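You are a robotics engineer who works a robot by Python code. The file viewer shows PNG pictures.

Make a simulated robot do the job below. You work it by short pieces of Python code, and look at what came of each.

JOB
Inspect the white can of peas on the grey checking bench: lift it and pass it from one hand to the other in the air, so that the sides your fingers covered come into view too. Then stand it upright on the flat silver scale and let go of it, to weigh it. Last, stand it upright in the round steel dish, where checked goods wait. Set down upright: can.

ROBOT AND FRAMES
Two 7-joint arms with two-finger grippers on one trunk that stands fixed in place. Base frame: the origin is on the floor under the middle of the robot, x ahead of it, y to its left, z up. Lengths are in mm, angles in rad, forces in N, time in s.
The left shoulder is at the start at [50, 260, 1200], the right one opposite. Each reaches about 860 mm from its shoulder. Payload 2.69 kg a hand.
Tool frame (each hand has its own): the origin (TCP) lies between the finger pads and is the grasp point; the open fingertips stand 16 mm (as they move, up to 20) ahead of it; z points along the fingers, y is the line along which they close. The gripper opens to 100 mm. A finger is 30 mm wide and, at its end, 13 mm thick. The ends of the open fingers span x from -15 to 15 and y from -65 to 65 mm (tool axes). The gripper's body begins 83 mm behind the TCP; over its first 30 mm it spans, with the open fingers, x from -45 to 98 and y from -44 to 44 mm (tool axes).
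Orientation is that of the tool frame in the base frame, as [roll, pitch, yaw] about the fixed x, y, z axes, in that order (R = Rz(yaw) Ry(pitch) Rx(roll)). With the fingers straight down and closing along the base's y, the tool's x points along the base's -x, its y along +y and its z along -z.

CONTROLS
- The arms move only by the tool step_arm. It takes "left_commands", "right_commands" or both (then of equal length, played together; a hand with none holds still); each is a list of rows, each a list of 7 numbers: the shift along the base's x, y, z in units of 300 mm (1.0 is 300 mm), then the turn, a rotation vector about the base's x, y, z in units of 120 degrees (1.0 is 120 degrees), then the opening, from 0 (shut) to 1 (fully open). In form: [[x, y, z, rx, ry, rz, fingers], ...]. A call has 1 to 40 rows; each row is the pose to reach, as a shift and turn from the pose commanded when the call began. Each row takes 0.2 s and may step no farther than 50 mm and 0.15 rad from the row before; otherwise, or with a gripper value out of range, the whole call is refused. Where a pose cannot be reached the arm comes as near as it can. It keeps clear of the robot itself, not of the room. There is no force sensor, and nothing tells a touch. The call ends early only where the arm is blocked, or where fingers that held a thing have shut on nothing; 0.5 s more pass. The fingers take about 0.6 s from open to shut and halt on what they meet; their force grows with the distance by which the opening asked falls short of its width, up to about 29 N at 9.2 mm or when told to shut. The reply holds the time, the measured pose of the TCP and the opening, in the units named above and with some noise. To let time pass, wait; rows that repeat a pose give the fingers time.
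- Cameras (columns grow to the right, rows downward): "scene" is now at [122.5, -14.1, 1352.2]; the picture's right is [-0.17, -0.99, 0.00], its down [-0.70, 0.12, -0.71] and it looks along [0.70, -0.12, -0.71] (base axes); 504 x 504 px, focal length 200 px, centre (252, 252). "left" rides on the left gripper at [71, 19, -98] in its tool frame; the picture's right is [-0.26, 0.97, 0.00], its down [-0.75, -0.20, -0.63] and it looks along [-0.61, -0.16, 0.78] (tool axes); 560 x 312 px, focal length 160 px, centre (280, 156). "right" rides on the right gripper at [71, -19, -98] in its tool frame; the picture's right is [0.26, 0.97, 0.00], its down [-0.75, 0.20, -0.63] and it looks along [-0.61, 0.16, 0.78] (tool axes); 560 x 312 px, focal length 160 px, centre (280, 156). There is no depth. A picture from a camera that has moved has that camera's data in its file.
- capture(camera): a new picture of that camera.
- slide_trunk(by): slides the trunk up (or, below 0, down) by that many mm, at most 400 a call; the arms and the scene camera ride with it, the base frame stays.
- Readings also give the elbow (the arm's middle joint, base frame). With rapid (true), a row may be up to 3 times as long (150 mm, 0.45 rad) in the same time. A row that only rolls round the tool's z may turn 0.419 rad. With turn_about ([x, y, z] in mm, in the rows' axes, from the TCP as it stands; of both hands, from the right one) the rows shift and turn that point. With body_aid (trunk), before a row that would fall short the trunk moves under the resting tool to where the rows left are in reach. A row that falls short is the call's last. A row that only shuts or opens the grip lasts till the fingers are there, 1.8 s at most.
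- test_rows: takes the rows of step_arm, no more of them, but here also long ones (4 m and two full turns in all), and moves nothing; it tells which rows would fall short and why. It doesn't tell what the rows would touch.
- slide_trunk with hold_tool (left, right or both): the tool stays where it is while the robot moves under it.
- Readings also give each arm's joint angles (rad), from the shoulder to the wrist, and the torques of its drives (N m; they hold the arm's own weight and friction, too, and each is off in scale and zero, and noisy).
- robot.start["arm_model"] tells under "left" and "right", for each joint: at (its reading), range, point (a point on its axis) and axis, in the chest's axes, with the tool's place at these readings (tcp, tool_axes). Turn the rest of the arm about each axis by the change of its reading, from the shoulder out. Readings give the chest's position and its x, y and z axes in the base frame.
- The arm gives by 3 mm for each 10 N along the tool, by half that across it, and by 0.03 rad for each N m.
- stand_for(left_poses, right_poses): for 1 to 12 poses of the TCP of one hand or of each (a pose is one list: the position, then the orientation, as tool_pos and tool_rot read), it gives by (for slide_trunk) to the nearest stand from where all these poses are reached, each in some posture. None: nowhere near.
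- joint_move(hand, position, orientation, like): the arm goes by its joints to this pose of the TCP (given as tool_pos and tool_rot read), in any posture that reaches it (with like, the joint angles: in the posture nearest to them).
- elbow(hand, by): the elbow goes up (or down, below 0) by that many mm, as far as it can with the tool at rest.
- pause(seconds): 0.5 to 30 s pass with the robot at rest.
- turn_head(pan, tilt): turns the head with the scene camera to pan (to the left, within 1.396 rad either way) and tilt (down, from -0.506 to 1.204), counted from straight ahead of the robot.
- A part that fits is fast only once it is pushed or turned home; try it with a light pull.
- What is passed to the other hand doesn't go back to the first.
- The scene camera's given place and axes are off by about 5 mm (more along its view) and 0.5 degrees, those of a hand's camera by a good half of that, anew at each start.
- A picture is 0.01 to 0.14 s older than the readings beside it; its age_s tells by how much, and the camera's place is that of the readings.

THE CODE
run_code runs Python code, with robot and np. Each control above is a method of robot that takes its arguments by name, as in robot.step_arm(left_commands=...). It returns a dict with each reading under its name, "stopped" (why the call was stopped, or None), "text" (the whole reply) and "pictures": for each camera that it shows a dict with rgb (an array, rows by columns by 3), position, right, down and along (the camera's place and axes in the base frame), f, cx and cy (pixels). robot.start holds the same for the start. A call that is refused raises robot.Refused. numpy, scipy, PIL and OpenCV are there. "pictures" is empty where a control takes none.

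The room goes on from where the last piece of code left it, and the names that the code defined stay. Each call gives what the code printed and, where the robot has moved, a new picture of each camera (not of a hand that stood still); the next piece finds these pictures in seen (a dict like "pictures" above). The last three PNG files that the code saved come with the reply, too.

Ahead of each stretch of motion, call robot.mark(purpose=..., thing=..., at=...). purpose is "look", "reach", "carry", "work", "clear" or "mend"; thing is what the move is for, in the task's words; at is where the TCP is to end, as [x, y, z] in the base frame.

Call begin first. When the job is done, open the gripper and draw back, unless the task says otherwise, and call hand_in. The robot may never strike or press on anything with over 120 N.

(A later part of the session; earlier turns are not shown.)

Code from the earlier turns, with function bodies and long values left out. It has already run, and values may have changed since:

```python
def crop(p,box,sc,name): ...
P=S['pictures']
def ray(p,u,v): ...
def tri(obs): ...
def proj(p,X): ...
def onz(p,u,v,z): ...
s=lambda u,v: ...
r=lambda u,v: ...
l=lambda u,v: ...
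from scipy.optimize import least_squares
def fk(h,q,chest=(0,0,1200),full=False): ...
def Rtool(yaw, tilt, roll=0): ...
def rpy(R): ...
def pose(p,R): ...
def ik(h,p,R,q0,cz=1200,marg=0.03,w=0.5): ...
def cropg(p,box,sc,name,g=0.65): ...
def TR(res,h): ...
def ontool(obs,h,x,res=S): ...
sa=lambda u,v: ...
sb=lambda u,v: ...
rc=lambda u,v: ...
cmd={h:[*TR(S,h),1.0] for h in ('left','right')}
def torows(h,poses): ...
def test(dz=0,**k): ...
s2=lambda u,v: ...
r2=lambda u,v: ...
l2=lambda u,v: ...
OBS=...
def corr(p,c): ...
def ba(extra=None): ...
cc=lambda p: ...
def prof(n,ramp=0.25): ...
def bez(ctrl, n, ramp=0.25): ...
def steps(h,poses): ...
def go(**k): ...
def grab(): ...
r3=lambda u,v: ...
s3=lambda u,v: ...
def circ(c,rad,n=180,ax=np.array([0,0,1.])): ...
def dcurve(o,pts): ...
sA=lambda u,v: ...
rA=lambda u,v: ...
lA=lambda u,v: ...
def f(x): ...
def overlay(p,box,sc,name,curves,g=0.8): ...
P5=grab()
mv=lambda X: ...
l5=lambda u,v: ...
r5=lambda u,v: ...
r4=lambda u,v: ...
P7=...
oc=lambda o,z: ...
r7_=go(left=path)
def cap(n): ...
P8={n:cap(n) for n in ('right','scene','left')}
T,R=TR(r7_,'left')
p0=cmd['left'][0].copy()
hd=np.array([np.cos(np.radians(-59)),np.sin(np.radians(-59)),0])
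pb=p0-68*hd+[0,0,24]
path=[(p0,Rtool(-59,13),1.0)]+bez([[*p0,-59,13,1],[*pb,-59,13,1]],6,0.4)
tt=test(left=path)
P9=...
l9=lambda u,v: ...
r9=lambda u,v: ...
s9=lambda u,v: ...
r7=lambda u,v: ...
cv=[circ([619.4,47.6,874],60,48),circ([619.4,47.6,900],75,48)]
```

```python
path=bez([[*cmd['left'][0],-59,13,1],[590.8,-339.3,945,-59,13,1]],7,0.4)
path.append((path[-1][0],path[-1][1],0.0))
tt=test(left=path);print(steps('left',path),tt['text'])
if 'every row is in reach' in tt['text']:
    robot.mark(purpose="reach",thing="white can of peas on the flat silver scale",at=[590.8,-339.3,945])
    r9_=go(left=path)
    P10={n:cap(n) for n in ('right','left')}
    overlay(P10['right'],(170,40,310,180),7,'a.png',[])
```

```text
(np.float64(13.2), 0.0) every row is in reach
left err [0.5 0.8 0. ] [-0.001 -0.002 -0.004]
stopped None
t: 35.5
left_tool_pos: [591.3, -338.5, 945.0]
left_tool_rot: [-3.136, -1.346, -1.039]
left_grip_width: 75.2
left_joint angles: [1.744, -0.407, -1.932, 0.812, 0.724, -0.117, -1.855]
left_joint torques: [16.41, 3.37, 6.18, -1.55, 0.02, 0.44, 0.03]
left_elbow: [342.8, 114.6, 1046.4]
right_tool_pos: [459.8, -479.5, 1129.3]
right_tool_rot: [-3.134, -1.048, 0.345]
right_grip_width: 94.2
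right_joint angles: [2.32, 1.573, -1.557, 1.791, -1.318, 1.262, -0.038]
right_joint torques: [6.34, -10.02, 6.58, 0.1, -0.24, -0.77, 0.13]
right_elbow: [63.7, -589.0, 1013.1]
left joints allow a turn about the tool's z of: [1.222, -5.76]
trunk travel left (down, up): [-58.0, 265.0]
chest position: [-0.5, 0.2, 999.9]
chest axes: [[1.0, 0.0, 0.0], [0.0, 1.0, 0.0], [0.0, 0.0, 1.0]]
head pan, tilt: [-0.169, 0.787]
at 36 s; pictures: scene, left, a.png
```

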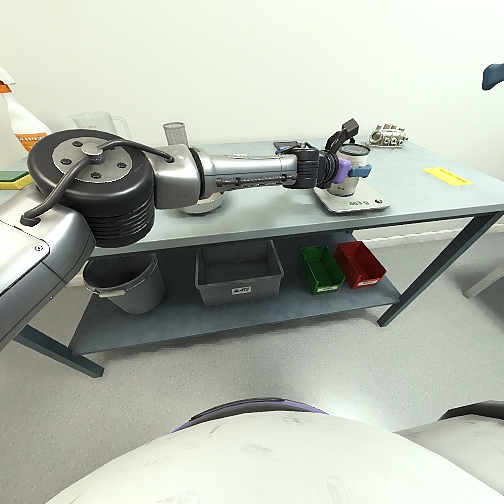

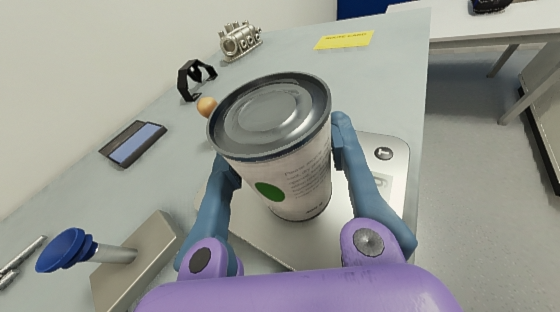

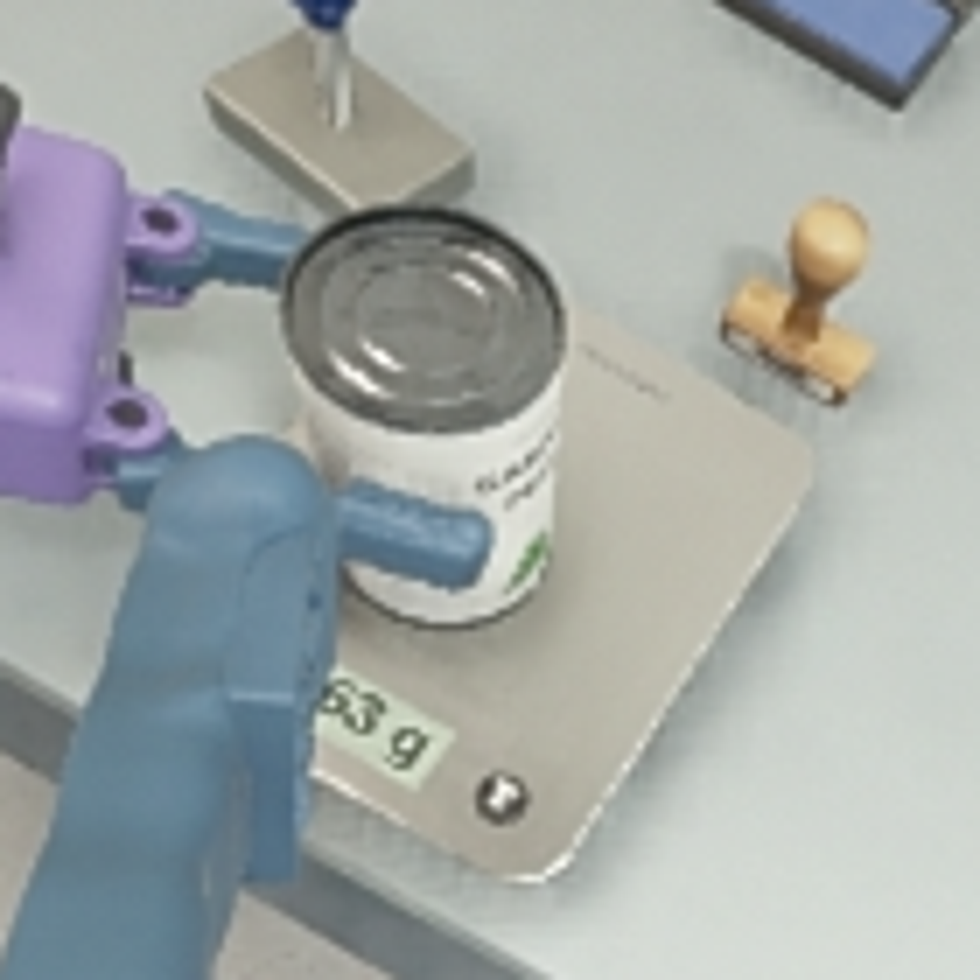

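```python
e=[618.3,49.0,941.3]
path=bez([[590.8,-339.3,945,-59,13,0],[586,-331,1025,-59,13,0],[588,-250,1020,-55,13,0],[e[0],e[1],1040,-40,13,0],[e[0],e[1],1030,-40,13,0],[e[0],e[1],975,-40,13,0],[*e,-40,13,0]],22,0.25)
print([(round(np.hypot(p[0]-620,p[1]-48)),round(p[2]-68-900)) for p,_,_ in path])
tt=test(left=path);print(steps('left',path),tt['text'])
if 'every row is in reach' in tt['text'] and steps('left',path)[0]<49:
    robot.mark(purpose="carry",thing="white can of peas into the round steel dish",at=e)
    r10_=go(left=path)
    P11={n:cap(n) for n in ('right','scene','left')}
    cv=[circ([620,48,873.5],37,48),circ([620,48,980.5],37,48),circ([620,48,900],75,48)]
    overlay(P11['scene'],(120,110,250,230),9,'a.png',cv)
    overlay(P11['left'],(150,40,420,280),4,'b.png',cv)
    overlay(P11['right'],(20,0,170,80),8,'c.png',cv)
```

```text
[(388, -19), (386, -9), (380, 4), (366, 18), (343, 30), (311, 39), (274, 46), (233, 51), (190, 54), (149, 55), (111, 54), (79, 52), (51, 47), (31, 41), (16, 32), (7, 22), (3, 11), (2, -1), (2, -12), (2, -20), (2, -25), (2, -27)]
(np.float64(42.4), 0.037) every row is in reach
left err [0.2 0.3 0.8] [-0.002 -0.003 -0.003]
stopped None
t: 40.2
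left_tool_pos: [618.5, 49.3, 942.1]
left_tool_rot: [-3.139, -1.347, -0.704]
left_grip_width: 75.2
left_joint angles: [1.681, 0.7, -1.745, 1.848, 0.318, -0.44, -1.759]
left_joint torques: [16.92, 1.17, 9.28, 1.17, -0.22, 0.37, 0.05]
left_elbow: [314.0, 454.6, 1024.6]
right_tool_pos: [460.0, -479.5, 1129.2]
right_tool_rot: [-3.134, -1.048, 0.345]
right_grip_width: 94.2
right_joint angles: [2.318, 1.573, -1.557, 1.791, -1.318, 1.262, -0.038]
right_joint torques: [6.21, -9.65, 6.58, 0.36, -0.22, -0.81, 0.12]
right_elbow: [63.7, -589.0, 1013.1]
left joints allow a turn about the tool's z of: [2.618, -5.061]
trunk travel left (down, up): [-58.0, 265.0]
chest position: [-0.3, 0.1, 999.8]
chest axes: [[1.0, 0.0, -0.0002], [0.0, 1.0, 0.0001], [0.0002, -0.0001, 1.0]]
head pan, tilt: [-0.169, 0.787]
at 40 s; pictures: scene, left, a.png, b.png, c.png
```

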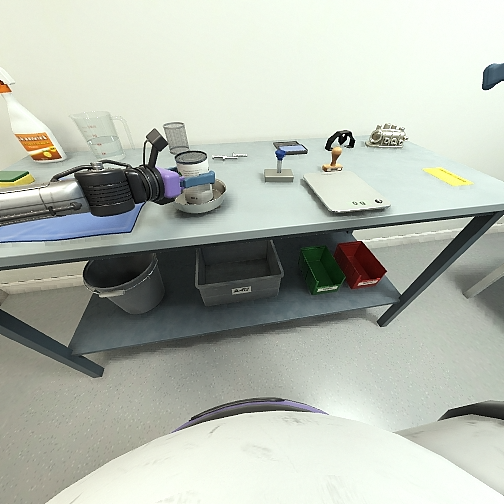

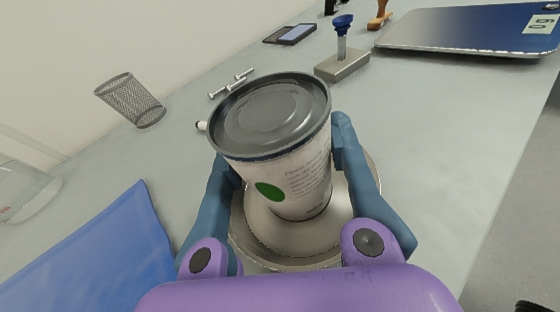

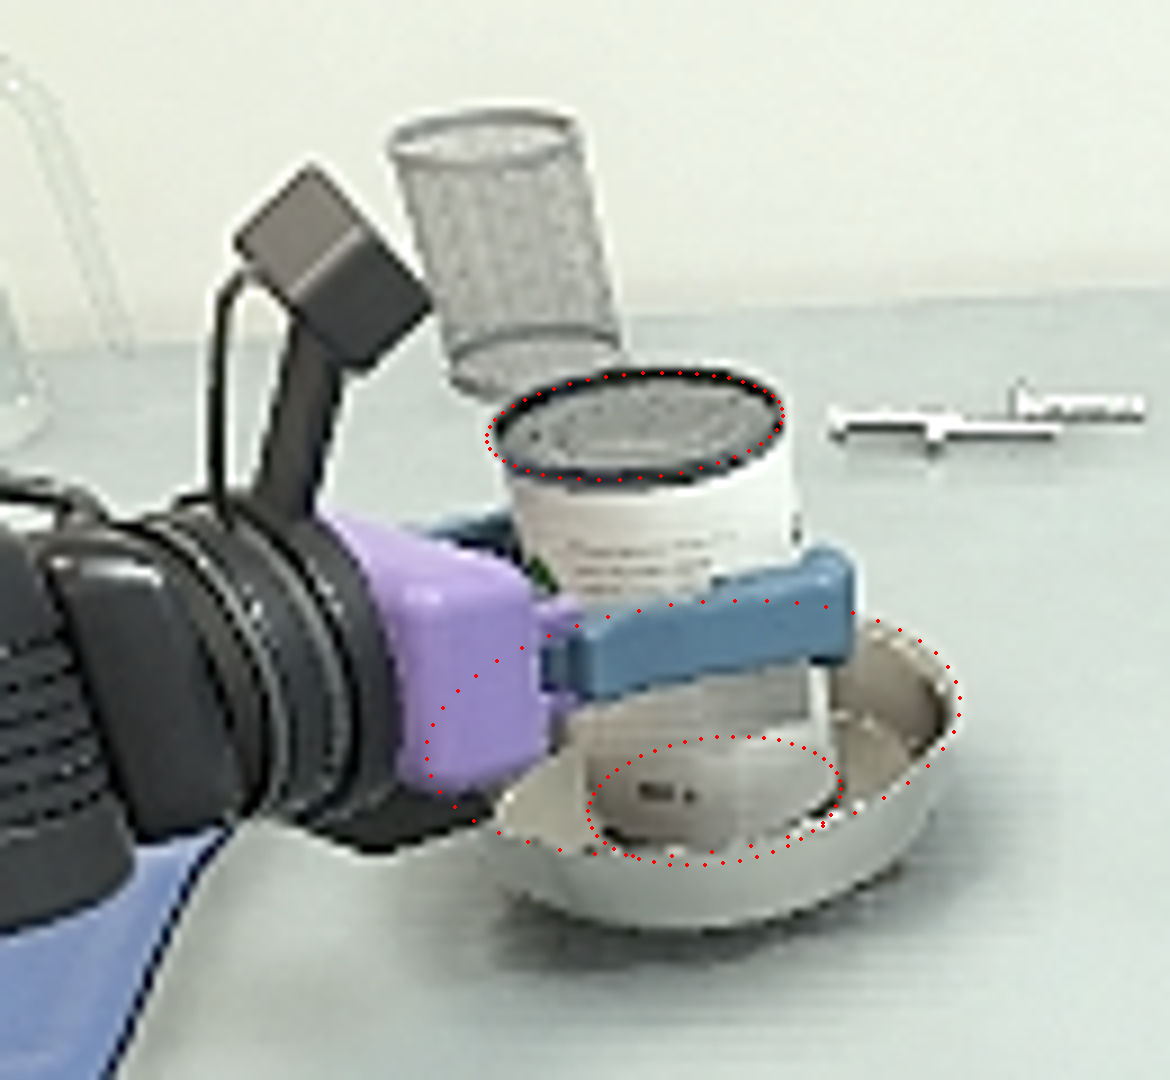

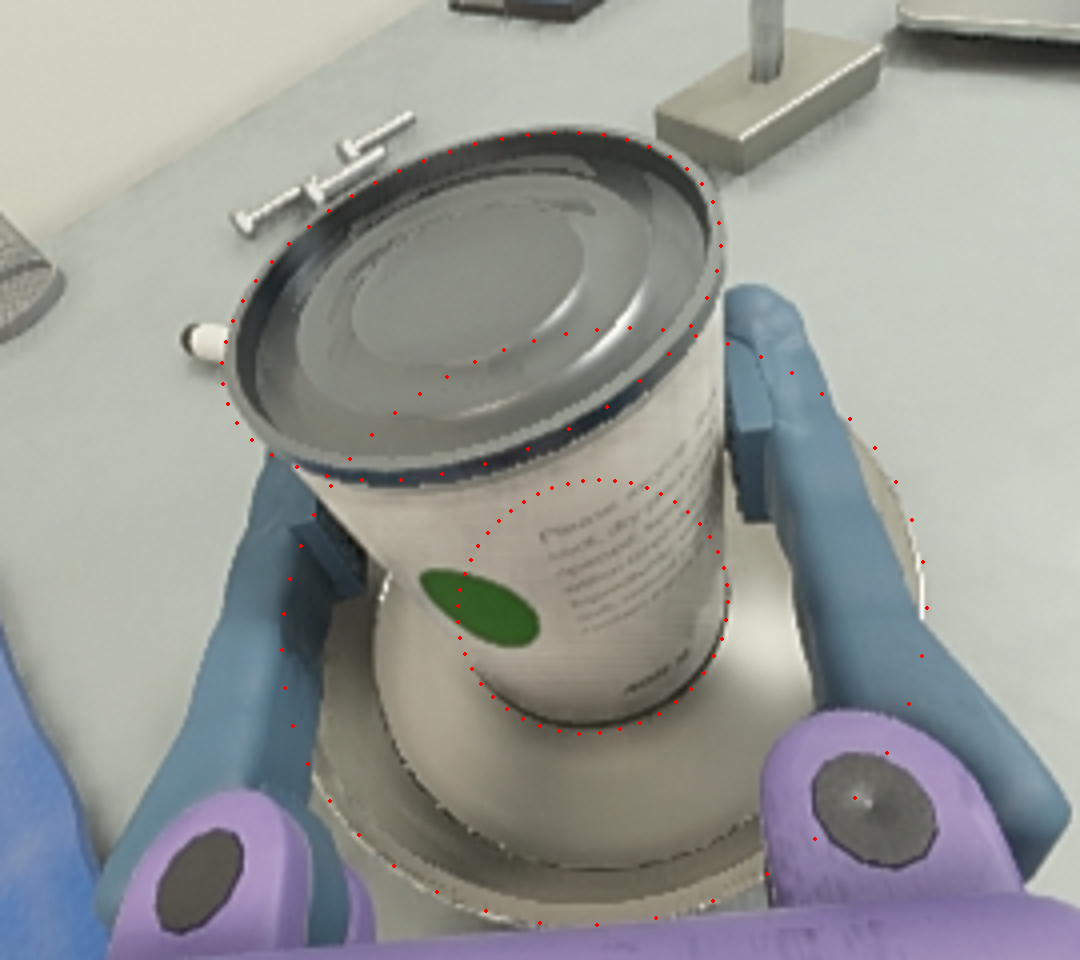

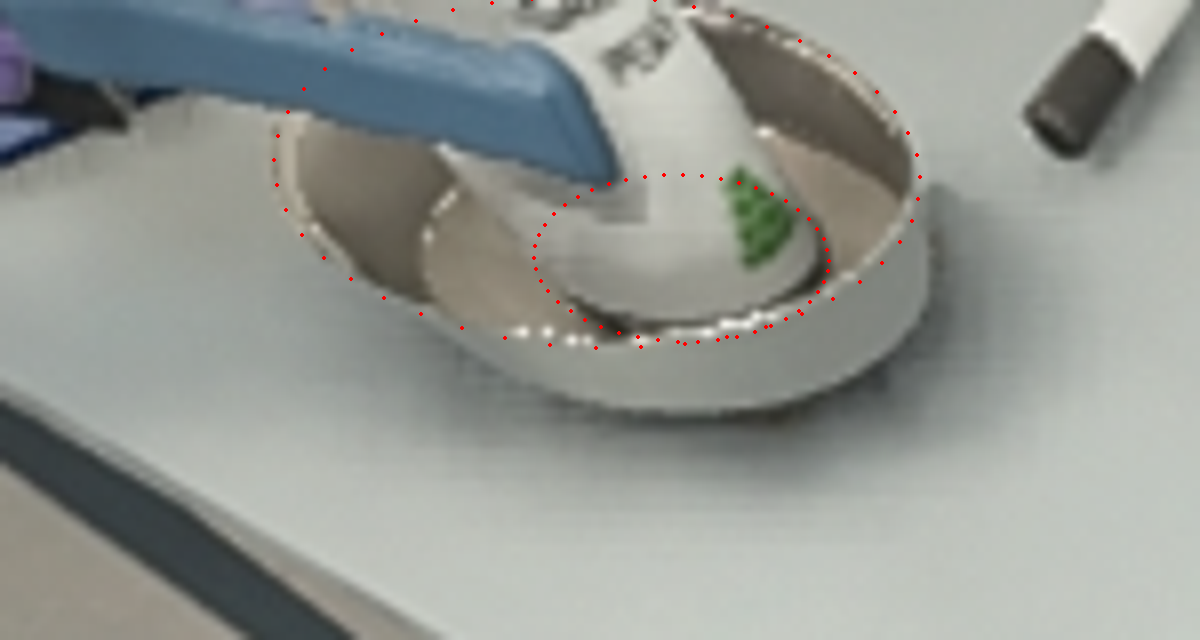

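```python
l11=lambda u,v:(P11['left'],150+u/4,40+v/4);r5b=lambda u,v:(P5['right'],130+u/9,55+v/9);s7=lambda u,v:(P7['scene'],155+u/12,160+v/12);l0=lambda u,v:(P['left'],275+u/14,125+v/14);r11=lambda u,v:(P11['right'],20+u/8,v/8)
fl=[l11(*a) for a in [(384,592),(375,660),(392,735),(440,806),(520,856),(600,869),(690,853),(750,822)]]+[r5b(*a) for a in [(262,392),(229,465),(240,570),(600,260),(700,282),(780,332),(835,410)]]+[s7(*a) for a in [(252,468),(375,372),(590,335),(750,365)]]+[l0(*a) for a in [(195,350),(250,510),(450,590),(660,522),(772,320)]]+[r11(*a) for a in [(427,238),(445,198),(765,131),(880,180)]]
so=least_squares(lambda x:[dcurve(o,circ(x[:3],x[3])) for o in fl],[620,48,873,62],diff_step=1e-5);print(so.x.round(1),so.fun.round(1))
```

```text
[619.5  47.7 872.2  64. ] [-0.9 -0.6 -0.5  0.   0.4  0.2  0.2  0.4 -0.1 -0.4 -1.4  0.6  1.   0.6
 -0.5  0.1  0.3 -0.   0.  -0.5 -0.1  0.8  0.5 -0.1 -0.2  0.4  0.3  0.5]
at 40 s; pictures: none, as the robot has not moved
```

```python
p0=np.array([618.3,49.0,939.8]);hd=np.array([np.cos(np.radians(-40)),np.sin(np.radians(-40)),0]);Rd=Rtool(-40,13)
pe=p0-140*hd+[0,0,115]
back=[(p0,Rd,1.0)]+bez([[*p0,-40,13,1],[*(p0-85*hd+[0,0,35]),-40,13,1],[*pe,-40,18,1]],10,0.35)
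tt=test(left=[(p0,Rd,0.0)]+back);print(tt['text'])
if 'every row is in reach' in tt['text']:
    r11_=go(left=[(p0,Rd,0.0)])
    robot.mark(purpose="clear",thing="white can of peas in the round steel dish",at=pe.tolist())
    r12_=go(left=back)
    P12={n:cap(n) for n in ('right','scene','left')}
    cv=[circ([620,48,873],37,48),circ([620,48,980],37,48)]
    overlay(P12['scene'],(120,110,420,230),4,'a.png',cv)
    overlay(P12['right'],(0,0,440,200),3,'b.png',cv)
```

```text
every row is in reach
left err [0.1 0.3 2.3] [-0.001 -0.003 -0.003]
stopped None
t: 40.5
left_tool_pos: [618.4, 49.3, 942.1]
left_tool_rot: [-3.137, -1.347, -0.706]
left_grip_width: 75.2
left_joint angles: [1.681, 0.7, -1.747, 1.847, 0.318, -0.44, -1.761]
left_joint torques: [15.6, -0.19, 8.84, 0.88, -0.28, 0.33, 0.23]
left_elbow: [314.0, 454.6, 1024.6]
right_tool_pos: [459.8, -479.5, 1129.3]
right_tool_rot: [-3.134, -1.048, 0.345]
right_grip_width: 94.2
right_joint angles: [2.318, 1.573, -1.557, 1.791, -1.318, 1.262, -0.038]
right_joint torques: [6.19, -9.58, 6.54, 0.22, -0.24, -0.76, 0.14]
right_elbow: [63.7, -589.0, 1013.1]
left joints allow a turn about the tool's z of: [2.618, -5.061]
trunk travel left (down, up): [-58.0, 265.0]
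chest position: [-0.6, 0.2, 999.8]
chest axes: [[1.0, 0.0, 0.0001], [0.0, 1.0, 0.0], [-0.0001, 0.0, 1.0]]
head pan, tilt: [-0.169, 0.787]
left err [-0.3  0.2  0.2] [-0.005 -0.001  0.001]
stopped None
t: 43.6
left_tool_pos: [510.8, 139.2, 1055.0]
left_tool_rot: [3.131, -1.26, -0.687]
left_grip_width: 99.9
left_joint angles: [2.344, 1.033, -2.042, 2.19, 1.107, -0.447, -2.185]
left_joint torques: [10.56, -2.59, 8.14, -1.75, -0.17, 0.83, 0.02]
left_elbow: [184.7, 533.0, 1120.4]
right_tool_pos: [459.8, -479.6, 1129.3]
right_tool_rot: [-3.134, -1.048, 0.345]
right_grip_width: 94.2
right_joint angles: [2.318, 1.573, -1.557, 1.791, -1.318, 1.262, -0.038]
right_joint torques: [6.42, -10.38, 6.68, 0.1, -0.26, -0.72, 0.16]
right_elbow: [63.7, -589.0, 1013.1]
left joints allow a turn about the tool's z of: [1.571, -5.585]
trunk travel left (down, up): [-58.0, 265.0]
chest position: [-0.6, 0.2, 999.7]
chest axes: [[1.0, 0.0, 0.0001], [0.0, 1.0, 0.0], [-0.0001, 0.0, 1.0]]
head pan, tilt: [-0.169, 0.787]
at 44 s; pictures: scene, left, a.png, b.png
```

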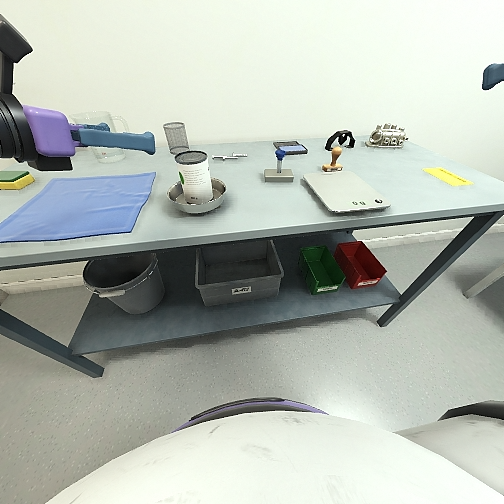

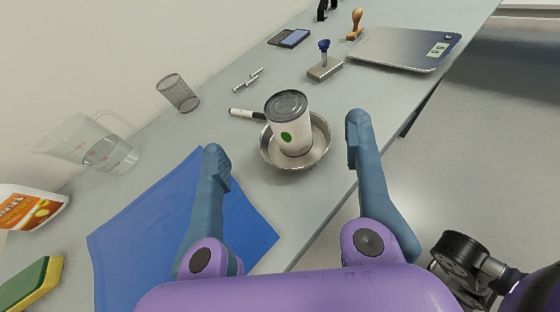

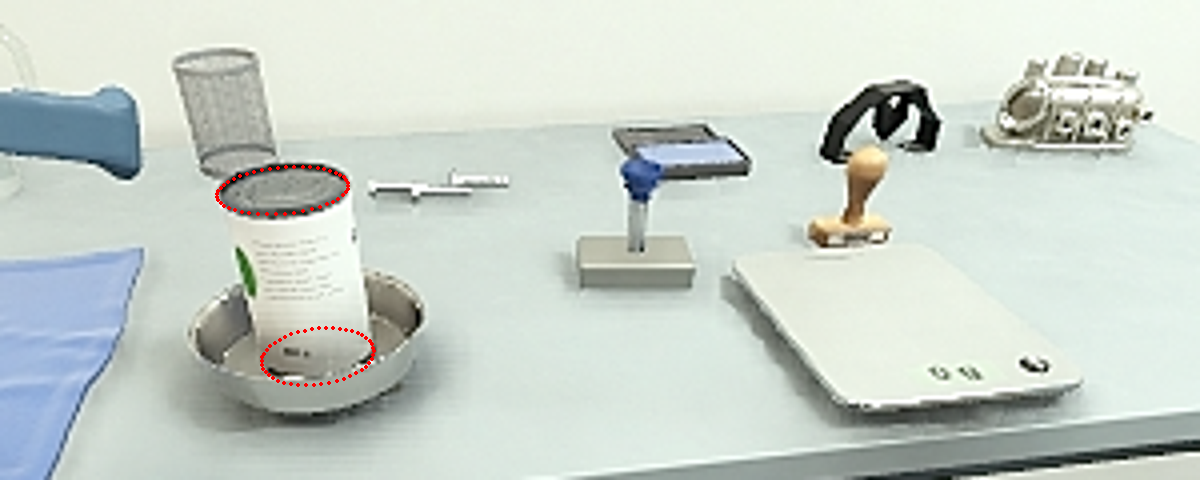

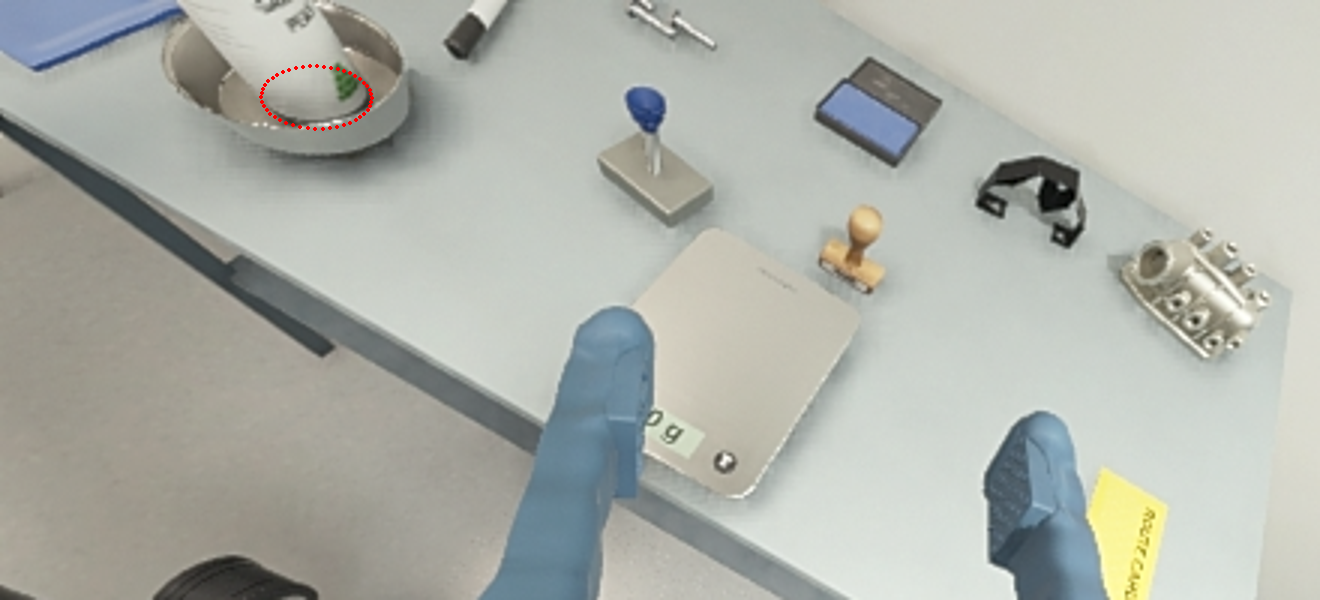

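Request:
hand_in()

```text
Handed in.
```

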